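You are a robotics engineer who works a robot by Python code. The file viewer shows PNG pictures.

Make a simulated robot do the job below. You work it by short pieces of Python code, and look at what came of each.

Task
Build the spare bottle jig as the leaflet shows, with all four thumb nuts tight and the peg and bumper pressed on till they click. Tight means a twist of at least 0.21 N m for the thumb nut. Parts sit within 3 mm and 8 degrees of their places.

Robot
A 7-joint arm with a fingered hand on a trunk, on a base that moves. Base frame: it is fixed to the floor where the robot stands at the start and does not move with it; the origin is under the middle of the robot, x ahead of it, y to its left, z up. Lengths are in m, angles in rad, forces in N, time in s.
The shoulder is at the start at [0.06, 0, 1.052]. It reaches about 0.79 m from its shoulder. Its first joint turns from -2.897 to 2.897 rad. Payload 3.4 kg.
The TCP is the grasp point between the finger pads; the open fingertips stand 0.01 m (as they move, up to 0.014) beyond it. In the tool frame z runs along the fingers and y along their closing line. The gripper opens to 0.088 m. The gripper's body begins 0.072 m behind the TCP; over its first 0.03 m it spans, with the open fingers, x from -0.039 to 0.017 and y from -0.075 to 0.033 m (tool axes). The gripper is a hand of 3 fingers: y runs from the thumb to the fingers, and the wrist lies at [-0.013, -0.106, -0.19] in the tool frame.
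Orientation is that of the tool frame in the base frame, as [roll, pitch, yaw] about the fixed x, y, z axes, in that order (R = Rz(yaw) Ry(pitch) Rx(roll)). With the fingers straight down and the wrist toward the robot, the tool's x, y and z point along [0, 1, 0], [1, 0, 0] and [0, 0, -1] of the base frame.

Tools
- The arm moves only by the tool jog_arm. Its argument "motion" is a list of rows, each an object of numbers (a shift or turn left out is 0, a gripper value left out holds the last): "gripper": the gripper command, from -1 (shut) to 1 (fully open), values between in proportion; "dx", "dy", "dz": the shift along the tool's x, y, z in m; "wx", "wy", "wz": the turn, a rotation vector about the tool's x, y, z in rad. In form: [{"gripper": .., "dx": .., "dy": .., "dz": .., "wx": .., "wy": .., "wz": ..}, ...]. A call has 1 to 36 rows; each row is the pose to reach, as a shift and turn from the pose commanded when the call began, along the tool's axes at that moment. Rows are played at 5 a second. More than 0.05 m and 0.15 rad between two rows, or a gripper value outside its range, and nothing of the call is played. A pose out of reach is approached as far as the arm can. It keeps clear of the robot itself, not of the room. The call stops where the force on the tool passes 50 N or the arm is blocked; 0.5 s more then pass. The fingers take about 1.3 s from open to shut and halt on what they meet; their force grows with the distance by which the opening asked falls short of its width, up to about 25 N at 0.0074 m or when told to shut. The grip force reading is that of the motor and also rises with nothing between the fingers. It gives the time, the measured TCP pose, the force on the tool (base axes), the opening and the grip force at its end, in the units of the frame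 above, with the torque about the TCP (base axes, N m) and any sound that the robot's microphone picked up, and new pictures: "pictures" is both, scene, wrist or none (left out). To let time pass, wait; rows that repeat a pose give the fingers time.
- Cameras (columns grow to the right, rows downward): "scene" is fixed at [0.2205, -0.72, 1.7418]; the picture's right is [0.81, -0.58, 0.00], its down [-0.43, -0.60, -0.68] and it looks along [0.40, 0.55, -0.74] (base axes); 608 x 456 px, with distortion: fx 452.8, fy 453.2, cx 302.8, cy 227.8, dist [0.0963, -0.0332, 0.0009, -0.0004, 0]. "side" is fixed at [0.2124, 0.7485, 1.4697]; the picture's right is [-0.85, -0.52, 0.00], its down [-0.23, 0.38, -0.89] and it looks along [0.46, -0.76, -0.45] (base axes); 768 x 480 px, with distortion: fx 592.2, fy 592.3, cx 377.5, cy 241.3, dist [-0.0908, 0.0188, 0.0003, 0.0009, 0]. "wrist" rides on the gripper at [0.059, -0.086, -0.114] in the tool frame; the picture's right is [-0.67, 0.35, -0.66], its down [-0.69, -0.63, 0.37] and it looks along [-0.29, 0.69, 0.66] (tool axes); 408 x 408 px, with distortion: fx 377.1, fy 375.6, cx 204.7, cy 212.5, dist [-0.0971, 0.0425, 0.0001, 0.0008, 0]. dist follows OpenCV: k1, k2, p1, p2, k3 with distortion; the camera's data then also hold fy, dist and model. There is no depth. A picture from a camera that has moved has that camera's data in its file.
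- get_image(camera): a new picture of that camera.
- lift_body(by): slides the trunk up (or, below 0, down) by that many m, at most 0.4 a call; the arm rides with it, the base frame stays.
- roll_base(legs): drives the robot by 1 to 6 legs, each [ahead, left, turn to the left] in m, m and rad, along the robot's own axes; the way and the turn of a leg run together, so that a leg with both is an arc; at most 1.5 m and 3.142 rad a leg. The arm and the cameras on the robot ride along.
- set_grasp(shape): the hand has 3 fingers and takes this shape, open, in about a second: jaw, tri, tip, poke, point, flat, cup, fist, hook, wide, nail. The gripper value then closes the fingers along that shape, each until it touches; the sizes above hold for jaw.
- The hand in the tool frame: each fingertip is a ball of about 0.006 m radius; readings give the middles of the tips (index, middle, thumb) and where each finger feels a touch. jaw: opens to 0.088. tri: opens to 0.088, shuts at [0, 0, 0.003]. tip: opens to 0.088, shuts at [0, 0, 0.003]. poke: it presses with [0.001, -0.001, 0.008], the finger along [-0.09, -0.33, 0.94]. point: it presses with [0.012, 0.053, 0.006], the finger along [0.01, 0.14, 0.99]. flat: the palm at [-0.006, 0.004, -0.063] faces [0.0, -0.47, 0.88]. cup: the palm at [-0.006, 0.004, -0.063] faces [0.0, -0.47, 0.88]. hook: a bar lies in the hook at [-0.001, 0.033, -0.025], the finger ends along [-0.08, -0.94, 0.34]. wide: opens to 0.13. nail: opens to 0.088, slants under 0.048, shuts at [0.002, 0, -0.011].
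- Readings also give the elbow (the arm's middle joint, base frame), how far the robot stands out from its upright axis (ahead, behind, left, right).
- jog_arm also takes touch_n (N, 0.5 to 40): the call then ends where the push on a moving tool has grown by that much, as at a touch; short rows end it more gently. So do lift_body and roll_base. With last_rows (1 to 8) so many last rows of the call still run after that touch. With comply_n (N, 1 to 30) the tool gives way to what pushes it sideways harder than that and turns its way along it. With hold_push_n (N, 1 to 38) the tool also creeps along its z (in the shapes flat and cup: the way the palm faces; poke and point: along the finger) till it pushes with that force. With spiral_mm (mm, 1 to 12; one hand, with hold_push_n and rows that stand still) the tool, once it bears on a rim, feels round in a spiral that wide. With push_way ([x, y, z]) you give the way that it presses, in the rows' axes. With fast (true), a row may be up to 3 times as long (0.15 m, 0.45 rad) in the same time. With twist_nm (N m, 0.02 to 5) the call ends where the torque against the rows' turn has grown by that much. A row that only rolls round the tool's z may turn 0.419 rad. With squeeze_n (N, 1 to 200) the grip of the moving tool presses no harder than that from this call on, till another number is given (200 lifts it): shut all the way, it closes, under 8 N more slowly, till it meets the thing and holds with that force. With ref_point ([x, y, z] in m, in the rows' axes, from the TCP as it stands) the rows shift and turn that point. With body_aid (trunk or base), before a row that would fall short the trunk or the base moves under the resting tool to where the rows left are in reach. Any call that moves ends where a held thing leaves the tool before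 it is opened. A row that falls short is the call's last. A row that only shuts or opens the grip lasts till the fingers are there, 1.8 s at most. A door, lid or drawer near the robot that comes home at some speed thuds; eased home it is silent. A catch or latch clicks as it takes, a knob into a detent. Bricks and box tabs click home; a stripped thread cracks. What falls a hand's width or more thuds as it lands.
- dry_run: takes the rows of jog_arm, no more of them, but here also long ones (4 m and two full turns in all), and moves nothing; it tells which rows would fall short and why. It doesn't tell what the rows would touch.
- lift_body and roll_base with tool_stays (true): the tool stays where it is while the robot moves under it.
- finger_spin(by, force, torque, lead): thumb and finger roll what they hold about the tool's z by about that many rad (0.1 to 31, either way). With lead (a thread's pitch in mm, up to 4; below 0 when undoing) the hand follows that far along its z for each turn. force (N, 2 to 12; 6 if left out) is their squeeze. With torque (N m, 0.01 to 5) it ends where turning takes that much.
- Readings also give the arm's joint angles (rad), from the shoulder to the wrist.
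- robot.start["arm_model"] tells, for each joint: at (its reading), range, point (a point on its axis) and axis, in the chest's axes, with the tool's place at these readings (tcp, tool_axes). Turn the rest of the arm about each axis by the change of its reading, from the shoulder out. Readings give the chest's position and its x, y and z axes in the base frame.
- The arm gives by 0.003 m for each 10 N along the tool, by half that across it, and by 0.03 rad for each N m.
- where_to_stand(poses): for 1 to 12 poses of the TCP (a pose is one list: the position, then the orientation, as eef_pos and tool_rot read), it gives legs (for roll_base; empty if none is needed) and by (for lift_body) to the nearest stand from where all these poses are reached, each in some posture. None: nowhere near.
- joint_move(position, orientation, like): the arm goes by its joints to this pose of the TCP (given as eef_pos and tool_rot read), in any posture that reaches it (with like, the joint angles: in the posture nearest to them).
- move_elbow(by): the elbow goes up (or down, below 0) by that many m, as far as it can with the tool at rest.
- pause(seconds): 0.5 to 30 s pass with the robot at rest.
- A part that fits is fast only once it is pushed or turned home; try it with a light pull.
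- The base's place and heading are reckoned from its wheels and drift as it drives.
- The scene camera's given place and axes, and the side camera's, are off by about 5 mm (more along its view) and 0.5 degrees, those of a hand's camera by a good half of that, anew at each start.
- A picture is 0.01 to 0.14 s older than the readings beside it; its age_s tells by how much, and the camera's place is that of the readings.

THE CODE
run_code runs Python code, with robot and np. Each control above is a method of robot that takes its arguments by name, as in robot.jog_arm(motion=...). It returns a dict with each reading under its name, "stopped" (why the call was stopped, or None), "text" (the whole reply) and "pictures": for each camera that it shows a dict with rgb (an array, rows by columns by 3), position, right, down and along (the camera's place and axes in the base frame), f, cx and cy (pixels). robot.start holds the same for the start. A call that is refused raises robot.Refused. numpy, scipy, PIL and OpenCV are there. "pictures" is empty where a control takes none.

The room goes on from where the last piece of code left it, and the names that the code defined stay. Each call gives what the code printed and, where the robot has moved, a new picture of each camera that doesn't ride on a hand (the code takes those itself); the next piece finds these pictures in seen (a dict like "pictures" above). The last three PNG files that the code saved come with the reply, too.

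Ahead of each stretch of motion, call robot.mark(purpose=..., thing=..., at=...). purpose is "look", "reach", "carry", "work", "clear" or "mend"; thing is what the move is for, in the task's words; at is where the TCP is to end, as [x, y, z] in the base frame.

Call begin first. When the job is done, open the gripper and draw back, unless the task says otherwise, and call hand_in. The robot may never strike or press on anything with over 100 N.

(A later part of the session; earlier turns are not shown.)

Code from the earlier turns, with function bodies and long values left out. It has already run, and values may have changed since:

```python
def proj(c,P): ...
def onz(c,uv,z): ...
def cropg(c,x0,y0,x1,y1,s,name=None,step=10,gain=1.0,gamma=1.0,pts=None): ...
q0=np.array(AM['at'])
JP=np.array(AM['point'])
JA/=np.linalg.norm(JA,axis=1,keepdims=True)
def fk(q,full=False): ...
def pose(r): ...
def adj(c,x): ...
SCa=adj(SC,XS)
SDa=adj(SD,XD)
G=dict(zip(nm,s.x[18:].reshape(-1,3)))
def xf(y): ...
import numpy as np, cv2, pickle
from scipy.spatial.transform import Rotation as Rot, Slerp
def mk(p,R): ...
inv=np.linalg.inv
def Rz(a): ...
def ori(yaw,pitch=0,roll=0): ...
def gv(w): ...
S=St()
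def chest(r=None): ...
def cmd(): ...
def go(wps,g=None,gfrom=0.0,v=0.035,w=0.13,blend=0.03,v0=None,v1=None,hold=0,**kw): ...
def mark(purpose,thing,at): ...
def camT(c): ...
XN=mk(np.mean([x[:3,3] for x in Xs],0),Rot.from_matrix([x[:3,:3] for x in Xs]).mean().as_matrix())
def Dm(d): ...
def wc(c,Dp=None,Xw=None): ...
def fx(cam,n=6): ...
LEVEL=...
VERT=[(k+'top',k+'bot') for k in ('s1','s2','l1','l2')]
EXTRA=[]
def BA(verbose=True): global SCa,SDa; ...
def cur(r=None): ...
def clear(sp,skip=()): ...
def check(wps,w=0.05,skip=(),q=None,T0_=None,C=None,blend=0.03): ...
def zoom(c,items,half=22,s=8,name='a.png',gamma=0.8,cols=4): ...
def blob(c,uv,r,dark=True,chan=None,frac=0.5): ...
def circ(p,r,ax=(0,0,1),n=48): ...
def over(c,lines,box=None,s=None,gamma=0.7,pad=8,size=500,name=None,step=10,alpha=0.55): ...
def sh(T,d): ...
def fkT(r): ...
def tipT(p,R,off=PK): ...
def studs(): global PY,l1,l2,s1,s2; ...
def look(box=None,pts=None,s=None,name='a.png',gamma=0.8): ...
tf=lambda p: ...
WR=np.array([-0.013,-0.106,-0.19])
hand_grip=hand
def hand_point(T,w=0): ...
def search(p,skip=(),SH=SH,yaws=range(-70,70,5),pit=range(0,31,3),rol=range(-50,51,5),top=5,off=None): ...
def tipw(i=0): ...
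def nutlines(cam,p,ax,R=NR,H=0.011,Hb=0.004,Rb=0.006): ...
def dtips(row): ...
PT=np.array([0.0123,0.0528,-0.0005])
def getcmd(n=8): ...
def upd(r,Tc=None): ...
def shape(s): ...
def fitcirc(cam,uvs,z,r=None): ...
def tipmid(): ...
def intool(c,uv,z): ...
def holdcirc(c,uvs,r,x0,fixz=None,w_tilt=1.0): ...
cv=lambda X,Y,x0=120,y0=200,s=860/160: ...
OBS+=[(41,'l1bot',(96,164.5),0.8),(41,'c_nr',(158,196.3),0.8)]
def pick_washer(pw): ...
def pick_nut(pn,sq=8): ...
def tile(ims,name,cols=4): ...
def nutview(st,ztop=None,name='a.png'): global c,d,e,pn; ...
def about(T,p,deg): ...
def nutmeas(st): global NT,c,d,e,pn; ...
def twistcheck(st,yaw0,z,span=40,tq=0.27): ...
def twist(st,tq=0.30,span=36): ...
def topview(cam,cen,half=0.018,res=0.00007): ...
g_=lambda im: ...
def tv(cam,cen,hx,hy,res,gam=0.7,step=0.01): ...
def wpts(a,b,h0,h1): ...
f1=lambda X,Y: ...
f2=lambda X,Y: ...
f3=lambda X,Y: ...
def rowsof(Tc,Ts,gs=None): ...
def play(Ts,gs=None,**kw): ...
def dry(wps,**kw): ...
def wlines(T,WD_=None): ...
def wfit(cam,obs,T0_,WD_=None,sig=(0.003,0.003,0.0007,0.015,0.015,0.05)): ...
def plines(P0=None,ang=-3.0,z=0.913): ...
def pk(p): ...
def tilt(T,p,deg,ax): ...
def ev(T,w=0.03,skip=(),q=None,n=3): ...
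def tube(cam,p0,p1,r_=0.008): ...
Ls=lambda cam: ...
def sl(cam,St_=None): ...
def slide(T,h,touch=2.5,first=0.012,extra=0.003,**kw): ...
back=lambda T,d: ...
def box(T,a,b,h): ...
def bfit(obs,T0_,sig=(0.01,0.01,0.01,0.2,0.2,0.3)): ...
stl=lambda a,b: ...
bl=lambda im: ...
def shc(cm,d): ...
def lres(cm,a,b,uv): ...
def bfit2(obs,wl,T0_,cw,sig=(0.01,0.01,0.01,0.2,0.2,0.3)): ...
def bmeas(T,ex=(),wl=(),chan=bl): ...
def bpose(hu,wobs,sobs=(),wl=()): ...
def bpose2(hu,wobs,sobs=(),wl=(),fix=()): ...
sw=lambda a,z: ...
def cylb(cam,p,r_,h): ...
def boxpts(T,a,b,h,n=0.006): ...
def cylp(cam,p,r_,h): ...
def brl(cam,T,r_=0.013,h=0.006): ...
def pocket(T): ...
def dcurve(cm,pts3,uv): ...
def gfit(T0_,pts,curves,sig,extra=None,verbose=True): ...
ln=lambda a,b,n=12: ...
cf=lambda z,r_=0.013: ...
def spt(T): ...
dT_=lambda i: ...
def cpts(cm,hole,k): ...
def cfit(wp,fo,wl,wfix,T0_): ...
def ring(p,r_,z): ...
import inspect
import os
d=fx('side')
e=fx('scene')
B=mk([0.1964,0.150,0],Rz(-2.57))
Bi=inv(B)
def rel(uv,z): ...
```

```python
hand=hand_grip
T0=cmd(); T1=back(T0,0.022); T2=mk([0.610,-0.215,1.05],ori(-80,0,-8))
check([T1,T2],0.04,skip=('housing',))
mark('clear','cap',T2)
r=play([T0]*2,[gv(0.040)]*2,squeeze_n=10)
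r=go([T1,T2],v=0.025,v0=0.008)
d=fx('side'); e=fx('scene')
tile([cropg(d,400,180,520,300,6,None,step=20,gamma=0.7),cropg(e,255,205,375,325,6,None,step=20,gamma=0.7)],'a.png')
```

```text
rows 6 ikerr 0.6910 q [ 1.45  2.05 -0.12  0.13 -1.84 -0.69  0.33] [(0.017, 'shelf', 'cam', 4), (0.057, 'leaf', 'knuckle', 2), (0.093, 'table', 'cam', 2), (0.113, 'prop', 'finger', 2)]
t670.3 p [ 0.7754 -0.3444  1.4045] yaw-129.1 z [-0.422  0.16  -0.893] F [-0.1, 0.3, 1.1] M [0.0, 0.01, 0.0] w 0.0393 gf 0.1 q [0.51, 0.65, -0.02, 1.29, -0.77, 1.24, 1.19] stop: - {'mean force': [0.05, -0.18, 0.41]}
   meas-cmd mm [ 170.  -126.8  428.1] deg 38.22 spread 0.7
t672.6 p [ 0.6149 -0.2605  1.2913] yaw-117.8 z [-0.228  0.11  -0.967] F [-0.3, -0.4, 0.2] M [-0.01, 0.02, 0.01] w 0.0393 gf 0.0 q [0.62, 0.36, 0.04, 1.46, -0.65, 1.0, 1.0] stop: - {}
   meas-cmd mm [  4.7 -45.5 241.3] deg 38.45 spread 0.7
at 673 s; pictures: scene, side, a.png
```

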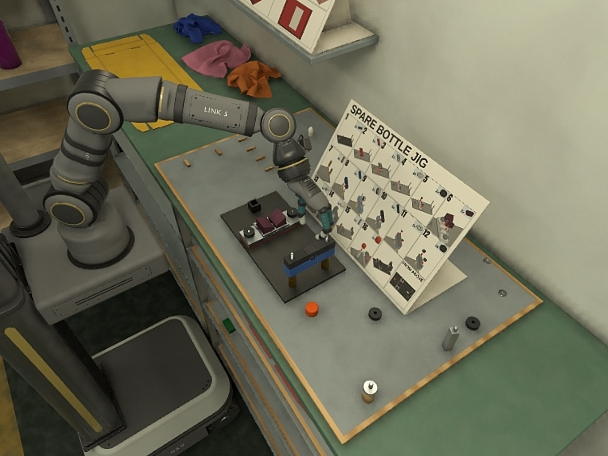

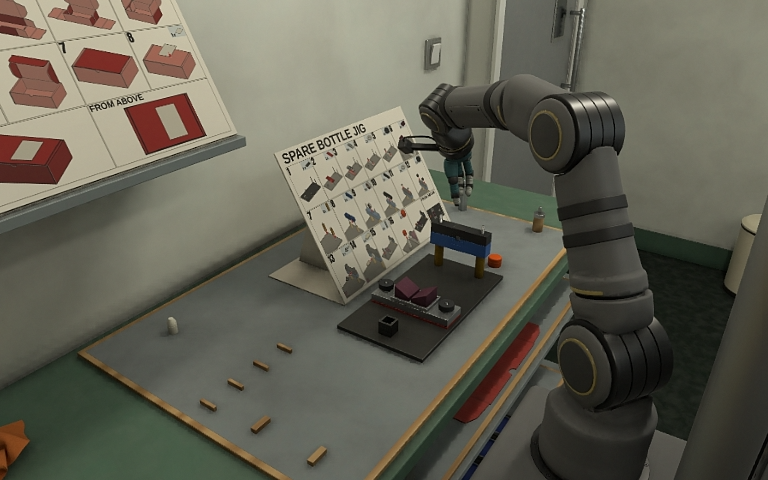

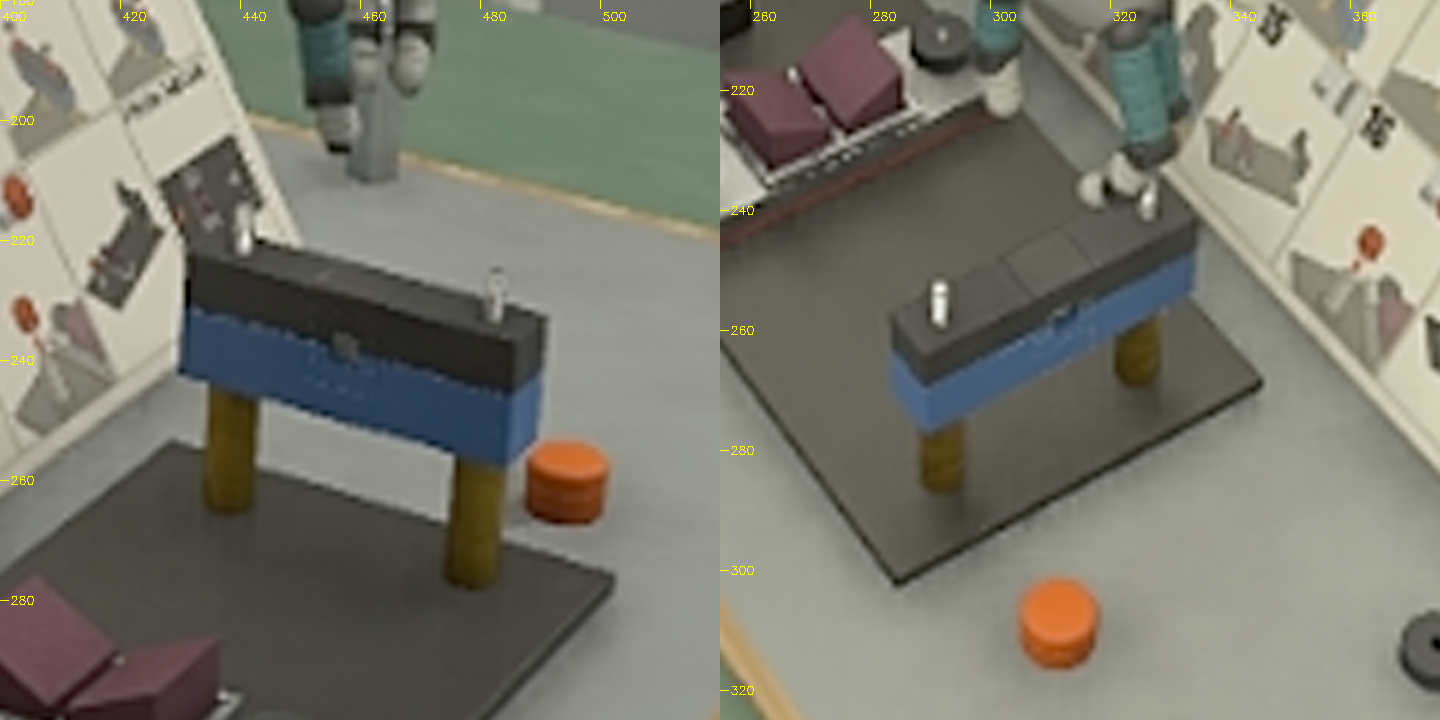

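```python
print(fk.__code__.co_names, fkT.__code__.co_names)
am=robot.start['arm_model']; print(am)
import dis
names=set()
for k,v in list(globals().items()):
    if inspect.isfunction(v):
        def rec(co):
            for ins in dis.get_instructions(co):
                if ins.opname=='LOAD_GLOBAL': names.add(ins.argval)
            for c_ in co.co_consts:
                if inspect.iscode(c_): rec(c_)
        if v.__globals__ is globals(): rec(v.__code__)
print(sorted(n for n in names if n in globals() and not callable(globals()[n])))
```

```text
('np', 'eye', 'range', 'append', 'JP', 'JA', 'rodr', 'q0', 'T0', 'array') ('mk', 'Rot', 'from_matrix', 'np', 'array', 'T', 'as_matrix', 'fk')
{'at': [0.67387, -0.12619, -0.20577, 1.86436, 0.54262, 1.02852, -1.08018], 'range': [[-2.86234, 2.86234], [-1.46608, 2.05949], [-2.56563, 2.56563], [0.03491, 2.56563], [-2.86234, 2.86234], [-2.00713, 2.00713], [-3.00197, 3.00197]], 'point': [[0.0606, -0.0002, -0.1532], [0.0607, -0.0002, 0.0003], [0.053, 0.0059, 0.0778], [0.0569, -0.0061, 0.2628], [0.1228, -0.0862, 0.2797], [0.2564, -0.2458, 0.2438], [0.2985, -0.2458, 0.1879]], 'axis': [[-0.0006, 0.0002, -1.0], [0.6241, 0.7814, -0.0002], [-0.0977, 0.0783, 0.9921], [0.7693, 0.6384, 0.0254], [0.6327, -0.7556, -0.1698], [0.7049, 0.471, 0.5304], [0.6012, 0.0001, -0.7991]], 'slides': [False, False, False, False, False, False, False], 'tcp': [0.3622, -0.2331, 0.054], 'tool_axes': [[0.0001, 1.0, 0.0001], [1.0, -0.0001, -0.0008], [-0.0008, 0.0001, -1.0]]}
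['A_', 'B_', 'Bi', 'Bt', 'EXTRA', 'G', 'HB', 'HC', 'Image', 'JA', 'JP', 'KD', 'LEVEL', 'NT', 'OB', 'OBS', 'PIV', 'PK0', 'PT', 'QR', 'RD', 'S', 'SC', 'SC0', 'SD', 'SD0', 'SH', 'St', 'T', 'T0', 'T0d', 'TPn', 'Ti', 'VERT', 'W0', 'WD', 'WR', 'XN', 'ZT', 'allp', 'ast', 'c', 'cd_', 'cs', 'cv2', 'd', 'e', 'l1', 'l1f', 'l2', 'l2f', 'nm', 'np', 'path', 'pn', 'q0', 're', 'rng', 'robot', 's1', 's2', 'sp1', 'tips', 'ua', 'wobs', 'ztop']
at 673 s; pictures: none, as the robot has not moved
```

```python
print(np.abs(JP-np.array(am['point'])).max(),np.abs(JA-np.array(am['axis'])).max(),np.abs(q0-np.array(am['at'])).max())
T0=mk(am['tcp'],Rot.from_matrix(np.array(am['tool_axes']).T).as_matrix())
E=[]
for r_ in S.log:
    A1=fkT(r_); A2=pose(r_); D_=inv(A1)@A2; E.append(np.r_[D_[:3,3]*1000,np.degrees(Rot.from_matrix(D_[:3,:3]).as_rotvec())])
E=np.array(E); print(len(E),E.mean(0),E.std(0))
# compare with stored fused poses in the wrist pictures
E2=[]
for p_ in S.pics[60:]:
    A1=fkT(p_['r']); A2=camT(p_)@inv(XN); D_=inv(A1)@A2; E2.append(np.r_[(A2-A1)[:3,3]*1000,np.degrees(Rot.from_matrix(D_[:3,:3]).as_rotvec())])
E2=np.array(E2); print(E2.mean(0),E2.std(0)); print(E2[-5:])
```

```text
0.0 3.3914458930417446e-05 0.0
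194 [-0.1405 -0.2564 -0.2024 -0.0275  0.0215 -0.0002] [1.0971 0.936  0.8574 0.066  0.0777 0.072 ]
[-0.5088  0.0942  0.5081 -0.0022  0.0315  0.018 ] [0.58   0.556  0.5299 0.0318 0.034  0.0299]
[[-1.0644  0.3107  1.3978 -0.0278  0.03    0.0005]
 [-1.2018  0.1961  1.2065 -0.009  -0.0157  0.0524]
 [-1.022  -0.0136  1.0737  0.0176  0.0485  0.0455]
 [-0.8839 -0.1292  1.1909  0.0182  0.0656  0.0169]
 [-0.7855 -0.161   1.2967 -0.045   0.0819  0.0531]]
at 673 s; pictures: none, as the robot has not moved
```

```python
TH0=T0.copy()
S.off=None; upd(S.r)
xy=np.array(S.r['robot x, y, heading']); pw_=(S.D@np.r_[xy[:2],0,1])[:2]; hd=xy[2]+S.Dp[1][2]
tgt=np.array([xf(-0.478)-0.2555,-0.478]); dl=Rz(-np.degrees(hd))[:2,:2]@(tgt-pw_); print(pw_,np.degrees(hd),tgt,dl)
```

```text
t672.6 p [ 0.6103 -0.216   1.0488] yaw-80.1 z [-0.134 -0.024 -0.991] F [-0.3, -0.4, 0.2] M [-0.01, 0.02, 0.01] w 0.0393 gf 0.0 q [0.62, 0.36, 0.04, 1.46, -0.65, 1.0, 1.0] stop: - {}
   meas-cmd mm [ 0.7 -1.1 -0.8] deg 0.22 spread 0.9
[0.1957 0.1475] -2.565388442293243 [ 0.1687 -0.478 ] [ 0.001  -0.6261]
at 673 s; pictures: scene, side
```

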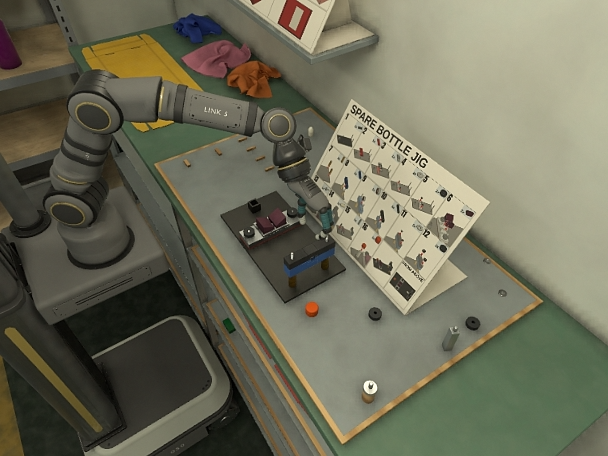

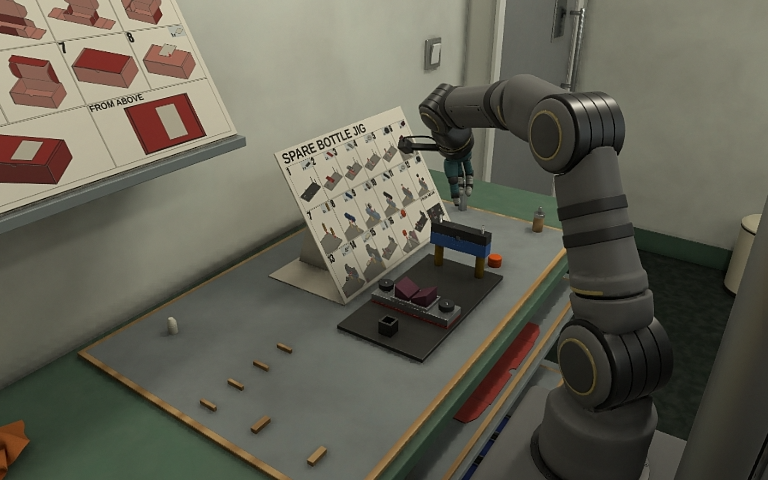

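```python
mark('reach','washer',[0.583,-0.842,1.05])
r=robot.roll_base(legs=[[0.0,-0.626,0.0]])
print(r['text'])
S.stand+=1; S.Dp[S.stand]=S.Dp[S.stand-1].copy(); S.off=None; upd(r)
SH=(chest()@np.r_[JP[1],1])[:3]; print('SH',SH)
d=fx('side'); e=fx('scene')
P_=np.array([tipw(i) for i in range(3)])
tile([cropg(cc,*(np.r_[proj(cc,P_).mean(0)-25,proj(cc,P_).mean(0)+25].round().astype(int)),12,None,step=5,gamma=0.7,pts=proj(cc,P_)) for cc in (d,e)],'a.png')
```

```text
time_s: 676.3
eef_pos: [0.5868, -0.8402, 1.0484]
tool_rot: [3.14, 0.136, 0.167]
wrist_force: [-0.7, 0.7, -0.2]
wrist_torque: [-0.05, -0.02, -0.02]
grip_width: 0.0393
gripper_force: 0.0
shape: jaw
fingertips: [[0.0055, 0.0255, 0.0031], [-0.009, 0.0266, 0.0027], [-0.0002, -0.0256, 0.0017]]
joint angles: [0.616, 0.365, 0.037, 1.461, -0.649, 0.998, 0.995]
elbow: [0.3345, -0.5507, 1.283]
trunk travel left (down, up): [-0.526, 0.064]
robot x, y, heading: [0.1751, -0.4739, -0.046]
stands out: [0.503, 0.267, 0.246, 0.403]
chest position: [0.1744, -0.4729, 1.0533]
chest axes: [[0.9987, -0.0503, 0.0003], [0.0503, 0.9987, 0.0], [-0.0003, 0.0, 1.0]]
t676.3 p [ 0.5902 -0.8407  1.0494] yaw-80.2 z [-0.134 -0.024 -0.991] F [-0.7, 0.7, -0.2] M [-0.05, -0.02, -0.02] w 0.0393 gf 0.0 q [0.62, 0.36, 0.04, 1.46, -0.65, 1.0, 1.0] stop: - {}
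   meas-cmd mm [ 0.9 -1.1  0.6] deg 0.06 spread 1.0
SH [ 0.236  -0.4775  1.0536]
at 676 s; pictures: scene, side, a.png
```

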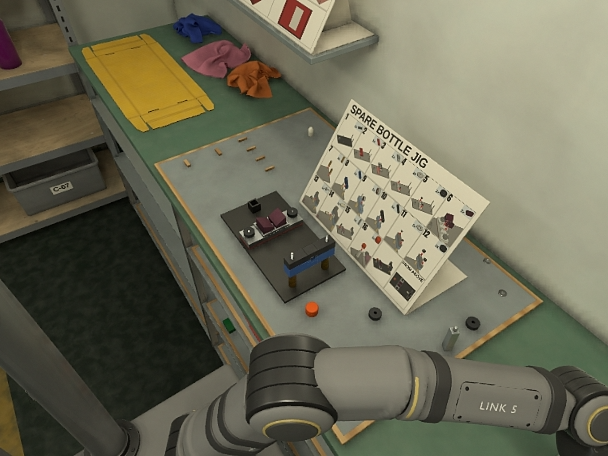

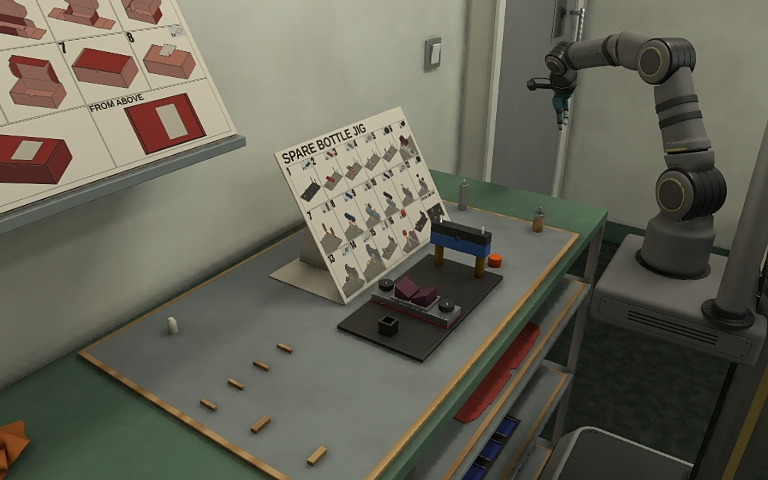

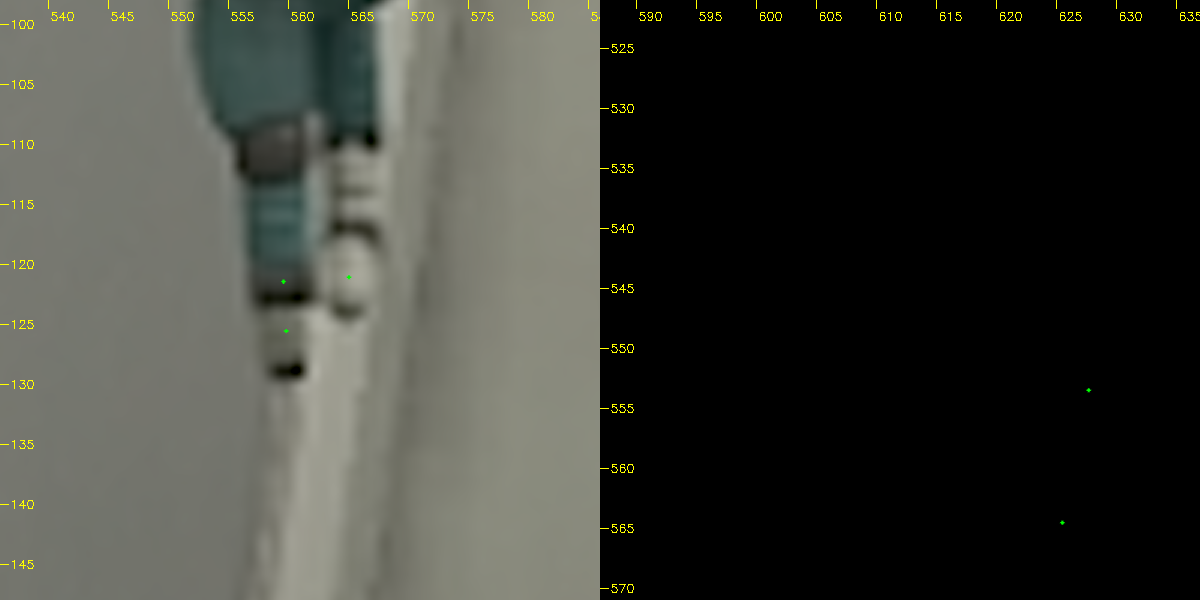

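```python
hand=hand_point
w1=np.array([0.9744,-0.4199,0.8835]); w2=np.array([0.9288,-0.4984,0.8835])
o=search(w1,SH=SH,yaws=range(10,60,5),pit=range(6,25,2),rol=range(-35,11,5),top=8)
print()
o=search(np.array([0.874,-0.484,0.8835]),SH=SH,yaws=range(10,60,5),pit=range(0,25,2),rol=range(-35,11,5),top=4)
print()
o=search(w2,SH=SH,yaws=range(0,60,5),pit=range(0,25,2),rol=range(-35,11,5),top=4)
```

```text
(0.009, 35, 14, -15, np.float64(0.562), [(0.009, 'table', 'thIP'), (0.018, 'leaf', 'cam'), (0.02, 'foot', 'thIP')])
(0.009, 45, 6, -30, np.float64(0.562), [(0.009, 'table', 'iDIP'), (0.019, 'leaf', 'wrist'), (0.022, 'foot', 'thIP')])
(0.0085, 40, 10, -25, np.float64(0.558), [(0.009, 'table', 'iDIP'), (0.017, 'leaf', 'cam'), (0.02, 'foot', 'thIP')])
(0.008, 35, 16, -15, np.float64(0.559), [(0.008, 'table', 'thIP'), (0.019, 'foot', 'thIP'), (0.02, 'leaf', 'cam')])
(0.008, 40, 12, -25, np.float64(0.555), [(0.008, 'table', 'thIP'), (0.019, 'foot', 'thIP'), (0.019, 'leaf', 'cam')])
(0.008, 40, 14, -20, np.float64(0.561), [(0.008, 'table', 'thIP'), (0.02, 'foot', 'thIP'), (0.025, 'post', 'fore')])
(0.008, 45, 8, -30, np.float64(0.559), [(0.008, 'table', 'iDIP'), (0.021, 'foot', 'thIP'), (0.024, 'leaf', 'wrist')])
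(0.008, 45, 10, -30, np.float64(0.556), [(0.008, 'table', 'thIP'), (0.02, 'foot', 'thIP'), (0.026, 'leaf', 'cam')])

(0.008, 35, 0, 10, np.float64(0.56), [(0.013, 'table', 'iDIP'), (0.016, 'nutFR', 'thIP'), (0.033, 'post', 'cam')])
(0.0075, 30, 0, 5, np.float64(0.536), [(0.013, 'table', 'iDIP'), (0.015, 'nutFR', 'thIP'), (0.027, 'post', 'cam')])
(0.0075, 30, 0, 10, np.float64(0.547), [(0.013, 'table', 'iDIP'), (0.015, 'nutFR', 'thIP'), (0.03, 'post', 'cam')])
(0.0075, 35, 0, 5, np.float64(0.548), [(0.013, 'table', 'iDIP'), (0.015, 'nutFR', 'thIP'), (0.027, 'post', 'cam')])

(0.013, 5, 0, 10, np.float64(0.548), [(0.013, 'table', 'iDIP'), (0.035, 'leaf', 'cam'), (0.045, 'nutFR', 'thMCP')])
(0.013, 5, 2, 10, np.float64(0.541), [(0.013, 'table', 'mPIP'), (0.036, 'leaf', 'cam'), (0.042, 'nutFR', 'thMCP')])
(0.013, 5, 4, 5, np.float64(0.531), [(0.013, 'table', 'iDIP'), (0.026, 'leaf', 'cam'), (0.038, 'post', 'cam')])
(0.013, 5, 6, 5, np.float64(0.525), [(0.013, 'table', 'mDIP'), (0.026, 'leaf', 'cam'), (0.033, 'post', 'cam')])
at 676 s; pictures: none, as the robot has not moved
```

```python
def sph_simple(T,hf,w=0.03):
    wr=T[:3,:3]@WR+T[:3,3]; L=np.linalg.norm(wr-SH); f_=T[:3,:3]@(WR+0.07*np.array([0,0.6025,0.798]))+T[:3,3]; u=(SH-wr)/L
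    return L,hf(T,w)+[(wr,0.052,'wrist'),(f_,0.042,'flange'),((wr+f_)/2,0.042,'flange')]+[(wr+u*t,0.045,'fore') for t in (0.04,0.08,0.12)]
for y_ in (-0.45,-0.46,-0.47,-0.48,-0.49,-0.50,-0.52):
    row=[]
    for x_ in (0.86,0.87,0.88,0.89,0.90,0.91):
        best=(-1,0,0)
        for yw in range(-10,70,2):
            Tq=mk([x_,y_,0.8748],ori(yw,1.3,0)); L,sp=sph_simple(Tq,hand_grip)
            if L>0.566: continue
            cl=[c_ for c_ in clear(sp) if c_[1] not in('table','foot')]
            if cl[0][0]>best[0]: best=(cl[0][0],yw,L)
        row.append('%5.3f/%2d'%best[:2])
    print(y_,row)
```

```text
-0.45 ['0.027/40', '0.025/42', '0.011/36', '-0.009/28', '-0.012/-2', '-0.007/ 2']
-0.46 ['0.024/34', '0.027/38', '0.020/36', '0.001/28', '-0.008/-6', '-0.004/-2']
-0.47 ['0.018/26', '0.024/32', '0.025/34', '0.011/28', '-0.005/-8', '-0.001/-6']
-0.48 ['0.012/18', '0.019/26', '0.027/30', '0.016/26', '-0.001/18', '0.004/-8']
-0.49 ['0.009/42', '0.016/30', '0.024/24', '0.026/26', '0.005/16', '0.007/-10']
-0.5 ['0.010/44', '0.014/28', '0.022/20', '0.029/24', '0.015/16', '0.007/-10']
-0.52 ['0.013/42', '0.016/20', '0.024/16', '0.031/14', '0.027/12', '0.011/-10']
at 676 s; pictures: none, as the robot has not moved
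```

```python
def dragsearch(path_,yaws,pit,rol,top=6,Lmax=0.566):
    out=[]
    for y_ in yaws:
        for b_ in pit:
            for ro in rol:
                R_=ori(y_,b_,ro); best={}; Lm=0
                L,_=sph_simple(tipT(path_[0],R_,PT),hand_point)
                if L>Lmax: continue
                for p_ in path_:
                    L,sp=sph_simple(tipT(p_,R_,PT),hand_point); Lm=max(Lm,L)
                    for a_,k_,n_ in clear(sp):
                        if k_ not in best or a_<best[k_][0]: best[k_]=(a_,k_,n_)
                cl=sorted(best.values()); sc_=min(c_[0]*(1.5 if c_[1]=='table' else 1) for c_ in cl)
                out.append((round(sc_,4),y_,b_,ro,round(float(Lm),3),cl[:4]))
    out.sort(key=lambda x:-x[0])
    for o_ in out[:top]: print(o_)
for end in ([0.878,-0.466],[0.882,-0.478]):
    pth=np.linspace(w1,np.r_[end,0.8835],8); print(end)
    dragsearch(pth,range(20,56,5),range(4,22,2),range(-35,1,5),top=5)
pth=np.linspace(w2,[0.887,-0.515,0.8835],4); dragsearch(pth,range(0,46,5),range(0,16,2),range(-20,16,5))
```

```text
[0.878, -0.466]
(0.002, 35, 8, -20, 0.565, [(0.002, 'post', 'flange'), (0.003, 'leaf', 'cam'), (0.01, 'table', 'iDIP'), (0.011, 'nutFR', 'mDIP')])
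(0.0, 40, 4, -30, 0.561, [(0.0, 'leaf', 'wrist'), (0.004, 'post', 'flange'), (0.009, 'table', 'iDIP'), (0.014, 'foot', 'iDIP')])
(-0.001, 40, 6, -30, 0.557, [(-0.001, 'post', 'flange'), (0.004, 'leaf', 'wrist'), (0.009, 'table', 'iDIP'), (0.012, 'nutFR', 'thMCP')])
(-0.001, 40, 8, -25, 0.562, [(-0.001, 'post', 'flange'), (0.009, 'table', 'iDIP'), (0.01, 'nutFR', 'thMCP'), (0.012, 'leaf', 'cam')])
(-0.001, 45, 4, -35, 0.556, [(-0.001, 'post', 'flange'), (0.005, 'leaf', 'wrist'), (0.008, 'table', 'iDIP'), (0.01, 'nutFR', 'thMCP')])
[0.882, -0.478]
(-0.001, 30, 10, -15, 0.562, [(-0.001, 'leaf', 'cam'), (0.002, 'post', 'flange'), (0.009, 'nutFR', 'thMCP'), (0.011, 'table', 'iDIP')])
(-0.001, 35, 8, -25, 0.556, [(-0.001, 'post', 'flange'), (-0.0, 'leaf', 'cam'), (0.008, 'nutFR', 'thMCP'), (0.009, 'table', 'iDIP')])
(-0.001, 40, 4, -30, 0.561, [(-0.001, 'post', 'cam'), (0.0, 'leaf', 'wrist'), (0.009, 'table', 'iDIP'), (0.01, 'nutFR', 'thMCP')])
(-0.002, 20, 12, 0, 0.565, [(-0.002, 'leaf', 'cam'), (0.002, 'post', 'flange'), (0.005, 'nutFR', 'mDIP'), (0.009, 'table', 'mDIP')])
(-0.002, 20, 14, 0, 0.561, [(-0.002, 'post', 'flange'), (-0.001, 'leaf', 'cam'), (0.004, 'nutFR', 'mDIP'), (0.007, 'table', 'mDIP')])
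(0.0195, 5, 0, 10, 0.548, [(0.013, 'table', 'iDIP'), (0.02, 'nutFR', 'thIP'), (0.031, 'post', 'cam'), (0.035, 'leaf', 'cam')])
(0.0195, 10, 0, 10, 0.557, [(0.013, 'table', 'iDIP'), (0.02, 'nutFR', 'thIP'), (0.03, 'post', 'cam'), (0.049, 'leaf', 'cam')])
(0.0195, 15, 0, 5, 0.56, [(0.013, 'table', 'iDIP'), (0.02, 'nutFR', 'thIP'), (0.027, 'post', 'cam'), (0.051, 'leaf', 'cam')])
(0.0195, 15, 2, 10, 0.561, [(0.013, 'table', 'mPIP'), (0.02, 'nutFR', 'thIP'), (0.025, 'post', 'cam'), (0.063, 'leaf', 'cam')])
(0.0195, 20, 0, 0, 0.561, [(0.013, 'table', 'iDIP'), (0.02, 'nutFR', 'thIP'), (0.023, 'post', 'cam'), (0.054, 'leaf', 'cam')])
(0.0195, 20, 2, 5, 0.564, [(0.013, 'table', 'iDIP'), (0.02, 'nutFR', 'thIP'), (0.022, 'post', 'cam'), (0.066, 'leaf', 'cam')])
at 676 s; pictures: none, as the robot has not moved
```

```python
def evalpath(pa,pb,A,Bo,n=9,pw=1.0):
    best={}; Lm=0
    for t in np.linspace(0,1,n):
        o_=np.array(A)+(np.array(Bo)-np.array(A))*t**pw
        L,sp=sph_simple(tipT(pa+(pb-pa)*t,ori(*o_),PT),hand_point); Lm=max(Lm,L)
        for a_,k_,n_ in clear(sp):
            if k_ not in best or a_<best[k_][0]: best[k_]=(a_,k_,n_,round(float(t),2))
    cl=sorted(best.values()); return min(c_[0]*(1.8 if c_[1]=='table' else 1) for c_ in cl),round(float(Lm),3),cl[:4]
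out=[]
for end in ([0.878,-0.466],[0.880,-0.474]):
  for A in [(35,14,-15),(35,12,-18),(38,12,-20),(40,10,-25),(32,16,-10),(38,14,-18),(42,8,-27)]:
    for Bo in [(y_,b_,ro) for y_ in (25,30,35,40) for b_ in (-2,1) for ro in (-10,-5,0,5)]:
        sc_,Lm,cl=evalpath(w1,np.r_[end,0.8835],A,Bo)
        if Lm<=0.565: out.append((round(sc_,4),end,A,Bo,Lm,cl))
out.sort(key=lambda x:-x[0])
for o_ in out[:10]: print(o_)
```

```text
(0.017, [0.878, -0.466], (38, 12, -20), (35, -2, 5), 0.561, [(0.01, 'table', 'thIP', 0.0), (0.017, 'post', 'cam', 0.5), (0.018, 'foot', 'thIP', 0.12), (0.018, 'leaf', 'cam', 0.0)])
(0.017, [0.88, -0.474], (38, 12, -20), (30, -2, 5), 0.561, [(0.01, 'table', 'thIP', 0.0), (0.017, 'leaf', 'cam', 0.12), (0.018, 'foot', 'thIP', 0.12), (0.019, 'nutFR', 'mDIP', 1.0)])
(0.0162, [0.878, -0.466], (35, 14, -15), (35, -2, 5), 0.562, [(0.009, 'table', 'thIP', 0.0), (0.017, 'foot', 'thIP', 0.12), (0.017, 'post', 'cam', 0.5), (0.018, 'leaf', 'cam', 0.0)])
(0.0162, [0.878, -0.466], (38, 14, -18), (30, -2, -5), 0.562, [(0.009, 'table', 'thIP', 0.0), (0.017, 'foot', 'thIP', 0.12), (0.017, 'nutFR', 'mDIP', 1.0), (0.018, 'leaf', 'cam', 0.12)])
(0.0162, [0.878, -0.466], (38, 14, -18), (30, -2, 0), 0.562, [(0.009, 'table', 'thIP', 0.0), (0.017, 'foot', 'thIP', 0.12), (0.017, 'nutFR', 'mDIP', 1.0), (0.018, 'post', 'cam', 0.62)])
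(0.0162, [0.878, -0.466], (42, 8, -27), (35, -2, 5), 0.561, [(0.009, 'table', 'iDIP', 0.0), (0.017, 'leaf', 'cam', 0.12), (0.019, 'foot', 'thIP', 0.12), (0.019, 'post', 'cam', 0.62)])
(0.0162, [0.878, -0.466], (42, 8, -27), (40, -2, 5), 0.565, [(0.009, 'table', 'iDIP', 0.0), (0.017, 'post', 'cam', 0.5), (0.018, 'leaf', 'cam', 0.0), (0.019, 'foot', 'thIP', 0.12)])
(0.0162, [0.88, -0.474], (35, 14, -15), (30, -2, 5), 0.562, [(0.009, 'table', 'thIP', 0.0), (0.017, 'leaf', 'cam', 0.12), (0.018, 'foot', 'thIP', 0.12), (0.018, 'post', 'cam', 0.62)])
(0.0162, [0.88, -0.474], (42, 8, -27), (35, -2, 5), 0.561, [(0.009, 'table', 'iDIP', 0.0), (0.017, 'post', 'cam', 0.62), (0.018, 'leaf', 'cam', 0.0), (0.019, 'foot', 'thIP', 0.12)])
(0.016, [0.878, -0.466], (35, 14, -15), (30, -2, 5), 0.562, [(0.009, 'table', 'thIP', 0.0), (0.016, 'leaf', 'cam', 0.12), (0.016, 'nutFR', 'mDIP', 1.0), (0.017, 'foot', 'thIP', 0.12)])
at 676 s; pictures: none, as the robot has not moved
```

```python
A1=(38,12,-20)
Tw=tipT(w1,ori(*A1),PT)
Tso=sh(Tw,[-0.012,-0.035,0.050])
Tmid=mk([0.76,-0.66,1.02],ori(-15,6,-12))
q=check([Tmid,Tso],blend=0.08); print(ev(Tso,q=q,n=5)); print(ev(Tw,q=q,n=5))
dry([Tmid,Tso],blend=0.08)
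```

```text
rows 19 ikerr 0.0000 q [ 0.43  1.26  0.99  0.8  -0.72  0.5  -0.71] [(0.033, 'post', 'cam', 17), (0.038, 'leaf', 'cam', 18), (0.043, 'wall', 'iDIP', 18), (0.06, 'table', 'thIP', 18)]
e0.0000 L0.553 q[0.43, 1.26, 0.99, 0.8, -0.72, 0.5, -0.71] [(0.034, 'post', 'cam'), (0.038, 'leaf', 'cam'), (0.043, 'wall', 'iDIP'), (0.06, 'table', 'thIP'), (0.071, 'foot', 'thIP')]
e0.0000 L0.561 q[0.3, 1.39, 0.94, 0.68, -0.75, 0.44, -0.69] [(0.01, 'table', 'thIP'), (0.018, 'leaf', 'cam'), (0.02, 'foot', 'thIP'), (0.033, 'wall', 'iDIP'), (0.039, 'post', 'fore')]
every row is in reach
fingertips at the last pose, as now bent (base frame): [[0.946, -0.479, 0.928], [0.953, -0.49, 0.932], [0.908, -0.514, 0.919]]
at 676 s; pictures: scene, side
```

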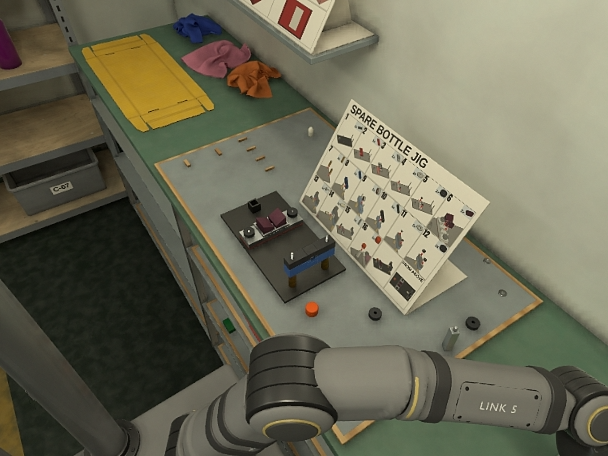

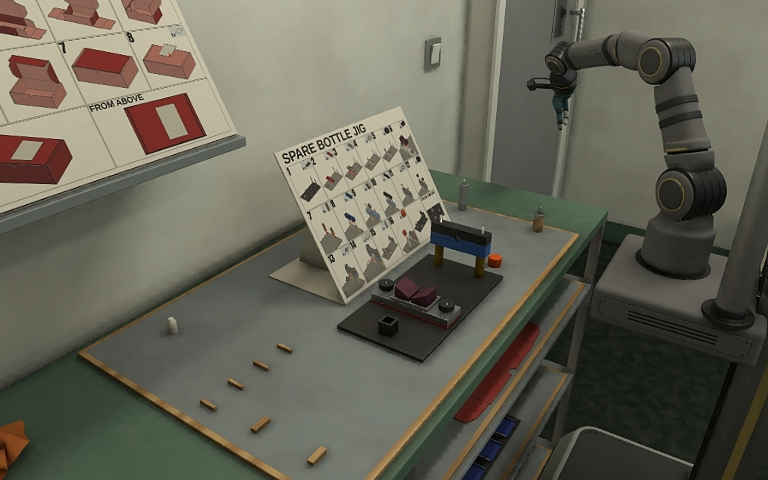

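```python
mark('reach','washer',Tso)
shape('point')
r=go([Tmid,Tso],blend=0.08,v=0.04,v1=0.012,squeeze_n=10)
print(r['elbow'],r['fingertips'],r['trunk travel left (down, up)'])
SH=(chest()@np.r_[JP[1],1])[:3]; print(SH, ev(cur(),n=5))
names_=['washFR1','washFR2','nutFR','standR','matFR','leafBR']
c=look(pts=np.array([G[k] for k in names_])); print({k:proj(c,G[k])[0].round(1) for k in names_})
```

```text
t677.9 p [ 0.5901 -0.8403  1.0495] yaw-80.2 z [-0.134 -0.024 -0.991] F [0.6, 0.5, -0.8] M [-0.04, 0.02, -0.01] w 0.0 gf 0.1 q [0.62, 0.36, 0.04, 1.46, -0.65, 1.0, 1.0] stop: - {}
   meas-cmd mm [ 0.8 -0.7  0.6] deg 0.05 spread 0.7
t682.2 p [ 0.9266 -0.4948  0.9274] yaw38.1 z [ 0.367 -0.151 -0.918] F [0.0, 0.0, 0.3] M [0.01, 0.0, 0.03] w 0.0805 gf 0.1 q [0.42, 1.24, 0.95, 0.8, -0.66, 0.5, -0.74] stop: - {}
   meas-cmd mm [-1.7  1.6  1.2] deg 0.15 spread 0.6
[0.4713, -0.5653, 1.1171] [[0.0116, 0.0527, -0.0001], [-0.008, -0.0057, -0.0484], [0.0145, 0.0256, -0.0228]] [-0.526, 0.064]
[ 0.2352 -0.4766  1.0522] e0.0000 L0.552 q[0.43, 1.24, 0.95, 0.82, -0.66, 0.49, -0.73] [(0.034, 'post', 'cam'), (0.037, 'leaf', 'cam'), (0.045, 'wall', 'iDIP'), (0.061, 'table', 'thIP'), (0.071, 'foot', 'thIP')]
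pic 118
{'washFR1': array([123.1, 158.2]), 'washFR2': array([100. , 309.8]), 'nutFR': array([-406.1,  636. ]), 'standR': array([ 22.6, 146.3]), 'matFR': array([179.4, 395.3]), 'leafBR': array([75643.7, 17989.3])}
at 682 s; pictures: scene, side, a.png
```

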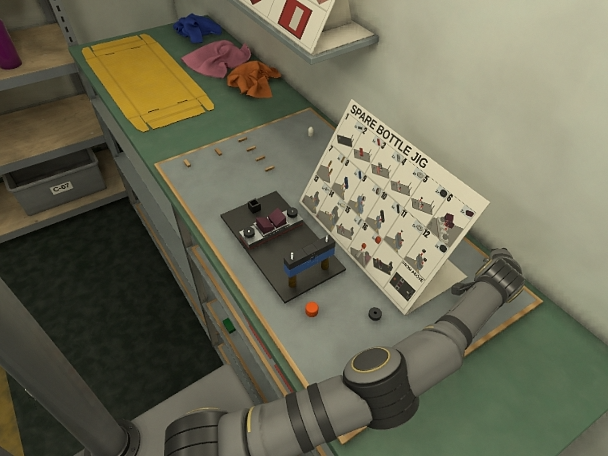

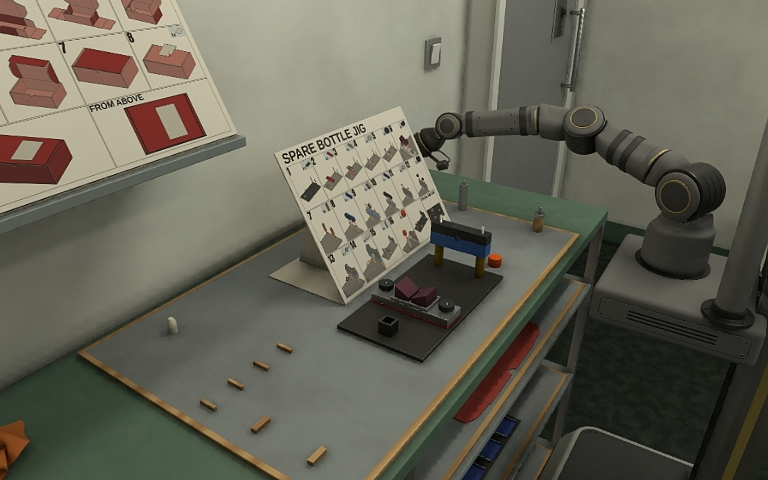

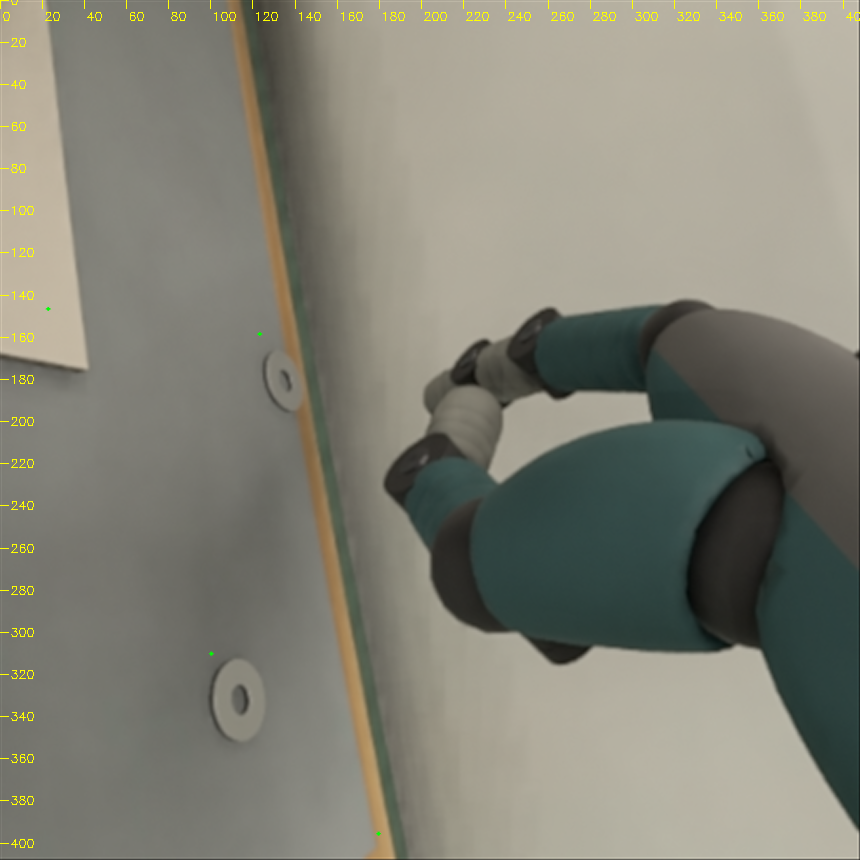

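```python
b1=blob(c,(135.5,180.5),8); b2=blob(c,(114,332),11); print(b1,b2)
o1=blob(c,(134,180),20,dark=False); o2=blob(c,(113,332),27,dark=False); print(o1,o2)
zoom(c,[('w1',b1[0]),('w2',b2[0]),('foot',(41.5,175.5)),('mat',(174,404))],half=24,s=8)
for k,uv,z_ in (('washFR1',b1[0],0.8800),('washFR2',b2[0],0.8800),('standR',(41.5,175.5),0.8795)):
    print(k,onz(c,np.array(uv),z_),G[k],[ (o_[0],o_[2],o_[3]) for o_ in OBS if o_[1]==k])
print(LEVEL,VERT,len(EXTRA))
```

```text
(array([135.8036, 179.9021]), array([ 3.1092, 11.7281])) (array([114.2873, 331.5489]), array([ 6.8313, 13.9957]))
(array([135.0452, 180.1273]), array([14.9689, 27.5509])) (array([113.6671, 332.0908]), array([24.0261, 38.0227]))
washFR1 [ 0.9841 -0.4322  0.88  ] [ 0.9744 -0.4199  0.8803] []
washFR2 [ 0.936  -0.5104  0.88  ] [ 0.9288 -0.4984  0.8803] []
standR [ 0.9094 -0.4364  0.8795] [ 0.9029 -0.4239  0.8783] []
[['c_nl', 'c_fl', 'c_fr', 'c_nr', 's1bot', 's2bot', 'l1bot', 'l2bot'], ['matFL', 'matNR'], ['nutFL', 'nutNL', 'nutMR'], ['washFL', 'washNR'], ['sp1', 'sp2'], ['l1top', 'l2top'], ['s1top', 's2top'], ['leafTL', 'leafTR'], ['leafBL', 'leafBR'], ['redhole1', 'redhole2', 'shimC3', 'shimC4', 'shimC1', 'shimC2'], ['greyh1', 'greyh2', 'gc1', 'gc2', 'gc3', 'gc4']] [('s1top', 's1bot'), ('s2top', 's2bot'), ('l1top', 'l1bot'), ('l2top', 'l2bot')] 1
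at 682 s; pictures: a.png
```

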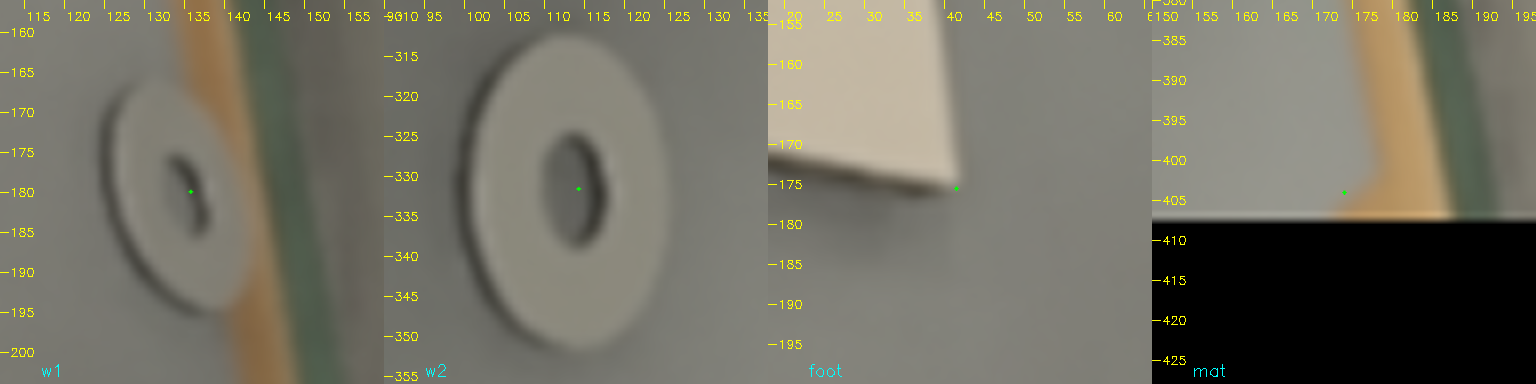

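```python
rdrive=[l_ for l_ in S.log if abs(l_['time_s']-676.3)<0.06][0]
tipraw=(fkT(rdrive)@np.r_[rdrive['fingertips'][1],1])[:3]*0.5+(pose(rdrive)@np.r_[rdrive['fingertips'][1],1])[:3]*0.5
zoom(e,[(k,proj(e,G[k])[0]) for k in('washFR1','washFR2','standR','nutFR')],half=10,s=18,name='b.png')
for k in('washFR1','washFR2','standR'): OBS.append(('S',k,proj(SCa,G[k])[0],0.5))
OBS+= [(118,'washFR1',np.array([134.3,180.1]),0.8),(118,'washFR2',np.array([113.2,331.7]),0.8),(118,'standR',np.array([41.6,175.4]),1.0)]
EXTRA.append(lambda P,Dp,Xw: np.r_[(P['washFR1'][2]-0.8803)/0.0004,(P['washFR2'][2]-0.8803)/0.0004,(P['standR'][2]-0.8803)/0.001,(proj(SDa,(Dm(Dp[2])@np.r_[tipraw,1])[:3])[0]-[564.8,121.3])/0.6])
BA(); studs()
SH=(chest()@np.r_[JP[1],1])[:3]; print(SH,[G[k] for k in('washFR1','washFR2','standR','l1top','l2top')]); print(cur()[:3,3])
c=wc(118); print([onz(c,np.array(uv),0.8803) for uv in ([134.3,180.1],[113.2,331.7])])
```

```text
big D shimC1 [-0.1 -1.4]
  big 2 greyh1 [-0.1  1.3]
  big 10 greyh1 [ 0.1 -1.8]
cost 66.2 Xw [ 0.0011 -0.0029  0.0013 -0.0041  0.0008  0.0045] D [-0.011   0.008   0.0162]
[ 0.2293 -0.4732  1.0522] [array([ 0.9751, -0.4201,  0.8803]), array([ 0.9292, -0.4984,  0.8803]), array([ 0.902 , -0.425 ,  0.8803]), array([ 0.5579, -0.215 ,  0.9997]), array([ 0.6486, -0.2194,  0.9993])]
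[ 0.9209 -0.4831  0.9274]
[array([ 0.9752, -0.4201,  0.8803]), array([ 0.9291, -0.4983,  0.8803])]
at 682 s; pictures: b.png
```

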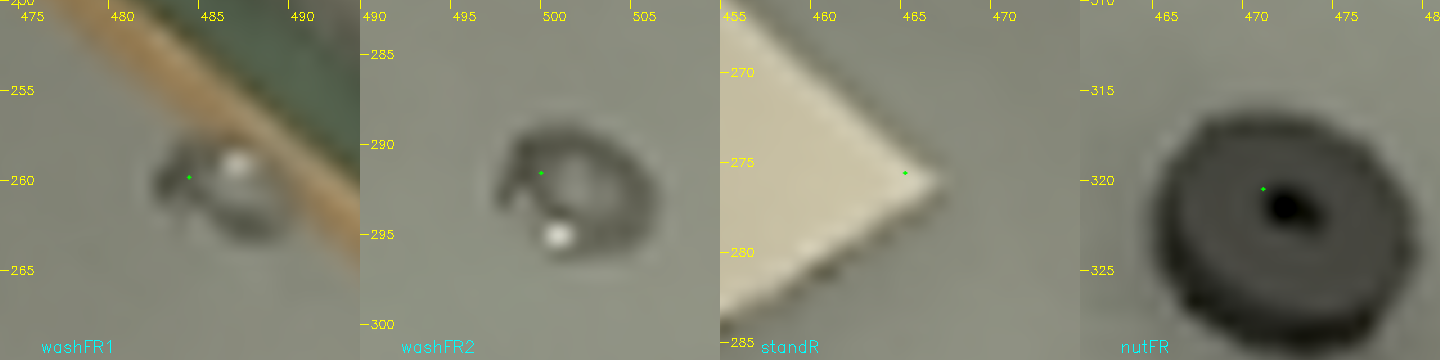

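```python
OBS[:]=[o_ for o_ in OBS if not(o_[0]=='S' and o_[1] in('washFR1','washFR2','standR'))]
OBS+=[('S','washFR1',np.array([486.4,260.2]),0.5),('S','washFR2',np.array([502.1,292.7]),0.4),('S','standR',np.array([467.6,276.0]),0.5)]
BA(); studs()
SH=(chest()@np.r_[JP[1],1])[:3]; print(SH,[G[k] for k in('washFR1','washFR2','standR','l1top','l2top')]); print(cur()[:3,3])
for k in('posttop','leafBR','leafTR','nutFR','nutMR','spindletop','bump','pegtop','sock'): print(k,G[k],[o_[0] for o_ in OBS if o_[1]==k])
e=adj(e,np.zeros(6)) if False else e
print(onz(SCa,np.array([472.5,321.6]),0.893))
d=fx('side'); e=fx('scene')
ims=[]
for cc in (d,e):
    ims.append(over(cc,[np.array([G['leafBR'],G['leafTR']]),circ(cur()[:3,:3]@[0.064,-0.097,-0.127]+cur()[:3,3],0.02,cc['along']),circ(G['posttop'],0.003)],size=700,pad=20))
tile(ims,'a.png')
```

```text
big D shimC1 [-0.1 -1.4]
  big 2 greyh1 [-0.1  1.3]
  big 10 greyh1 [ 0.1 -1.8]
cost 66.2 Xw [ 0.0011 -0.0029  0.0013 -0.004   0.0007  0.0046] D [-0.0074  0.0053  0.0122]
[ 0.2314 -0.4744  1.0522] [array([ 0.9776, -0.4242,  0.8803]), array([ 0.9311, -0.5025,  0.8803]), array([ 0.9045, -0.429 ,  0.8802]), array([ 0.5579, -0.215 ,  0.9997]), array([ 0.6486, -0.2194,  0.9994])]
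[ 0.9229 -0.4871  0.9274]
posttop [ 0.7284 -0.5208  0.9593] ['S', 'D', 1]
leafBR [ 0.7115 -0.4193  0.884 ] ['S', 'D']
leafTR [ 0.8609 -0.428   1.1436] ['S', 'D']
nutFR [ 0.8111 -0.5125  0.8903] []
nutMR [ 0.6589 -0.3817  0.8931] ['S', 'D', 1, 6, 14]
spindletop [ 0.5294 -0.5033  0.9389] ['S', 'D', 6, 39]
bump [ 0.5554 -0.2934  0.8975] ['S', 'D', 0, 6]
pegtop [0.9366 0.2253 0.9089] ['S', 'D', 18, 13, 12, 19]
sock [0.6166 0.0399 0.9141] ['S', 'D']
[ 0.8098 -0.5168  0.893 ]
at 682 s; pictures: a.png
```

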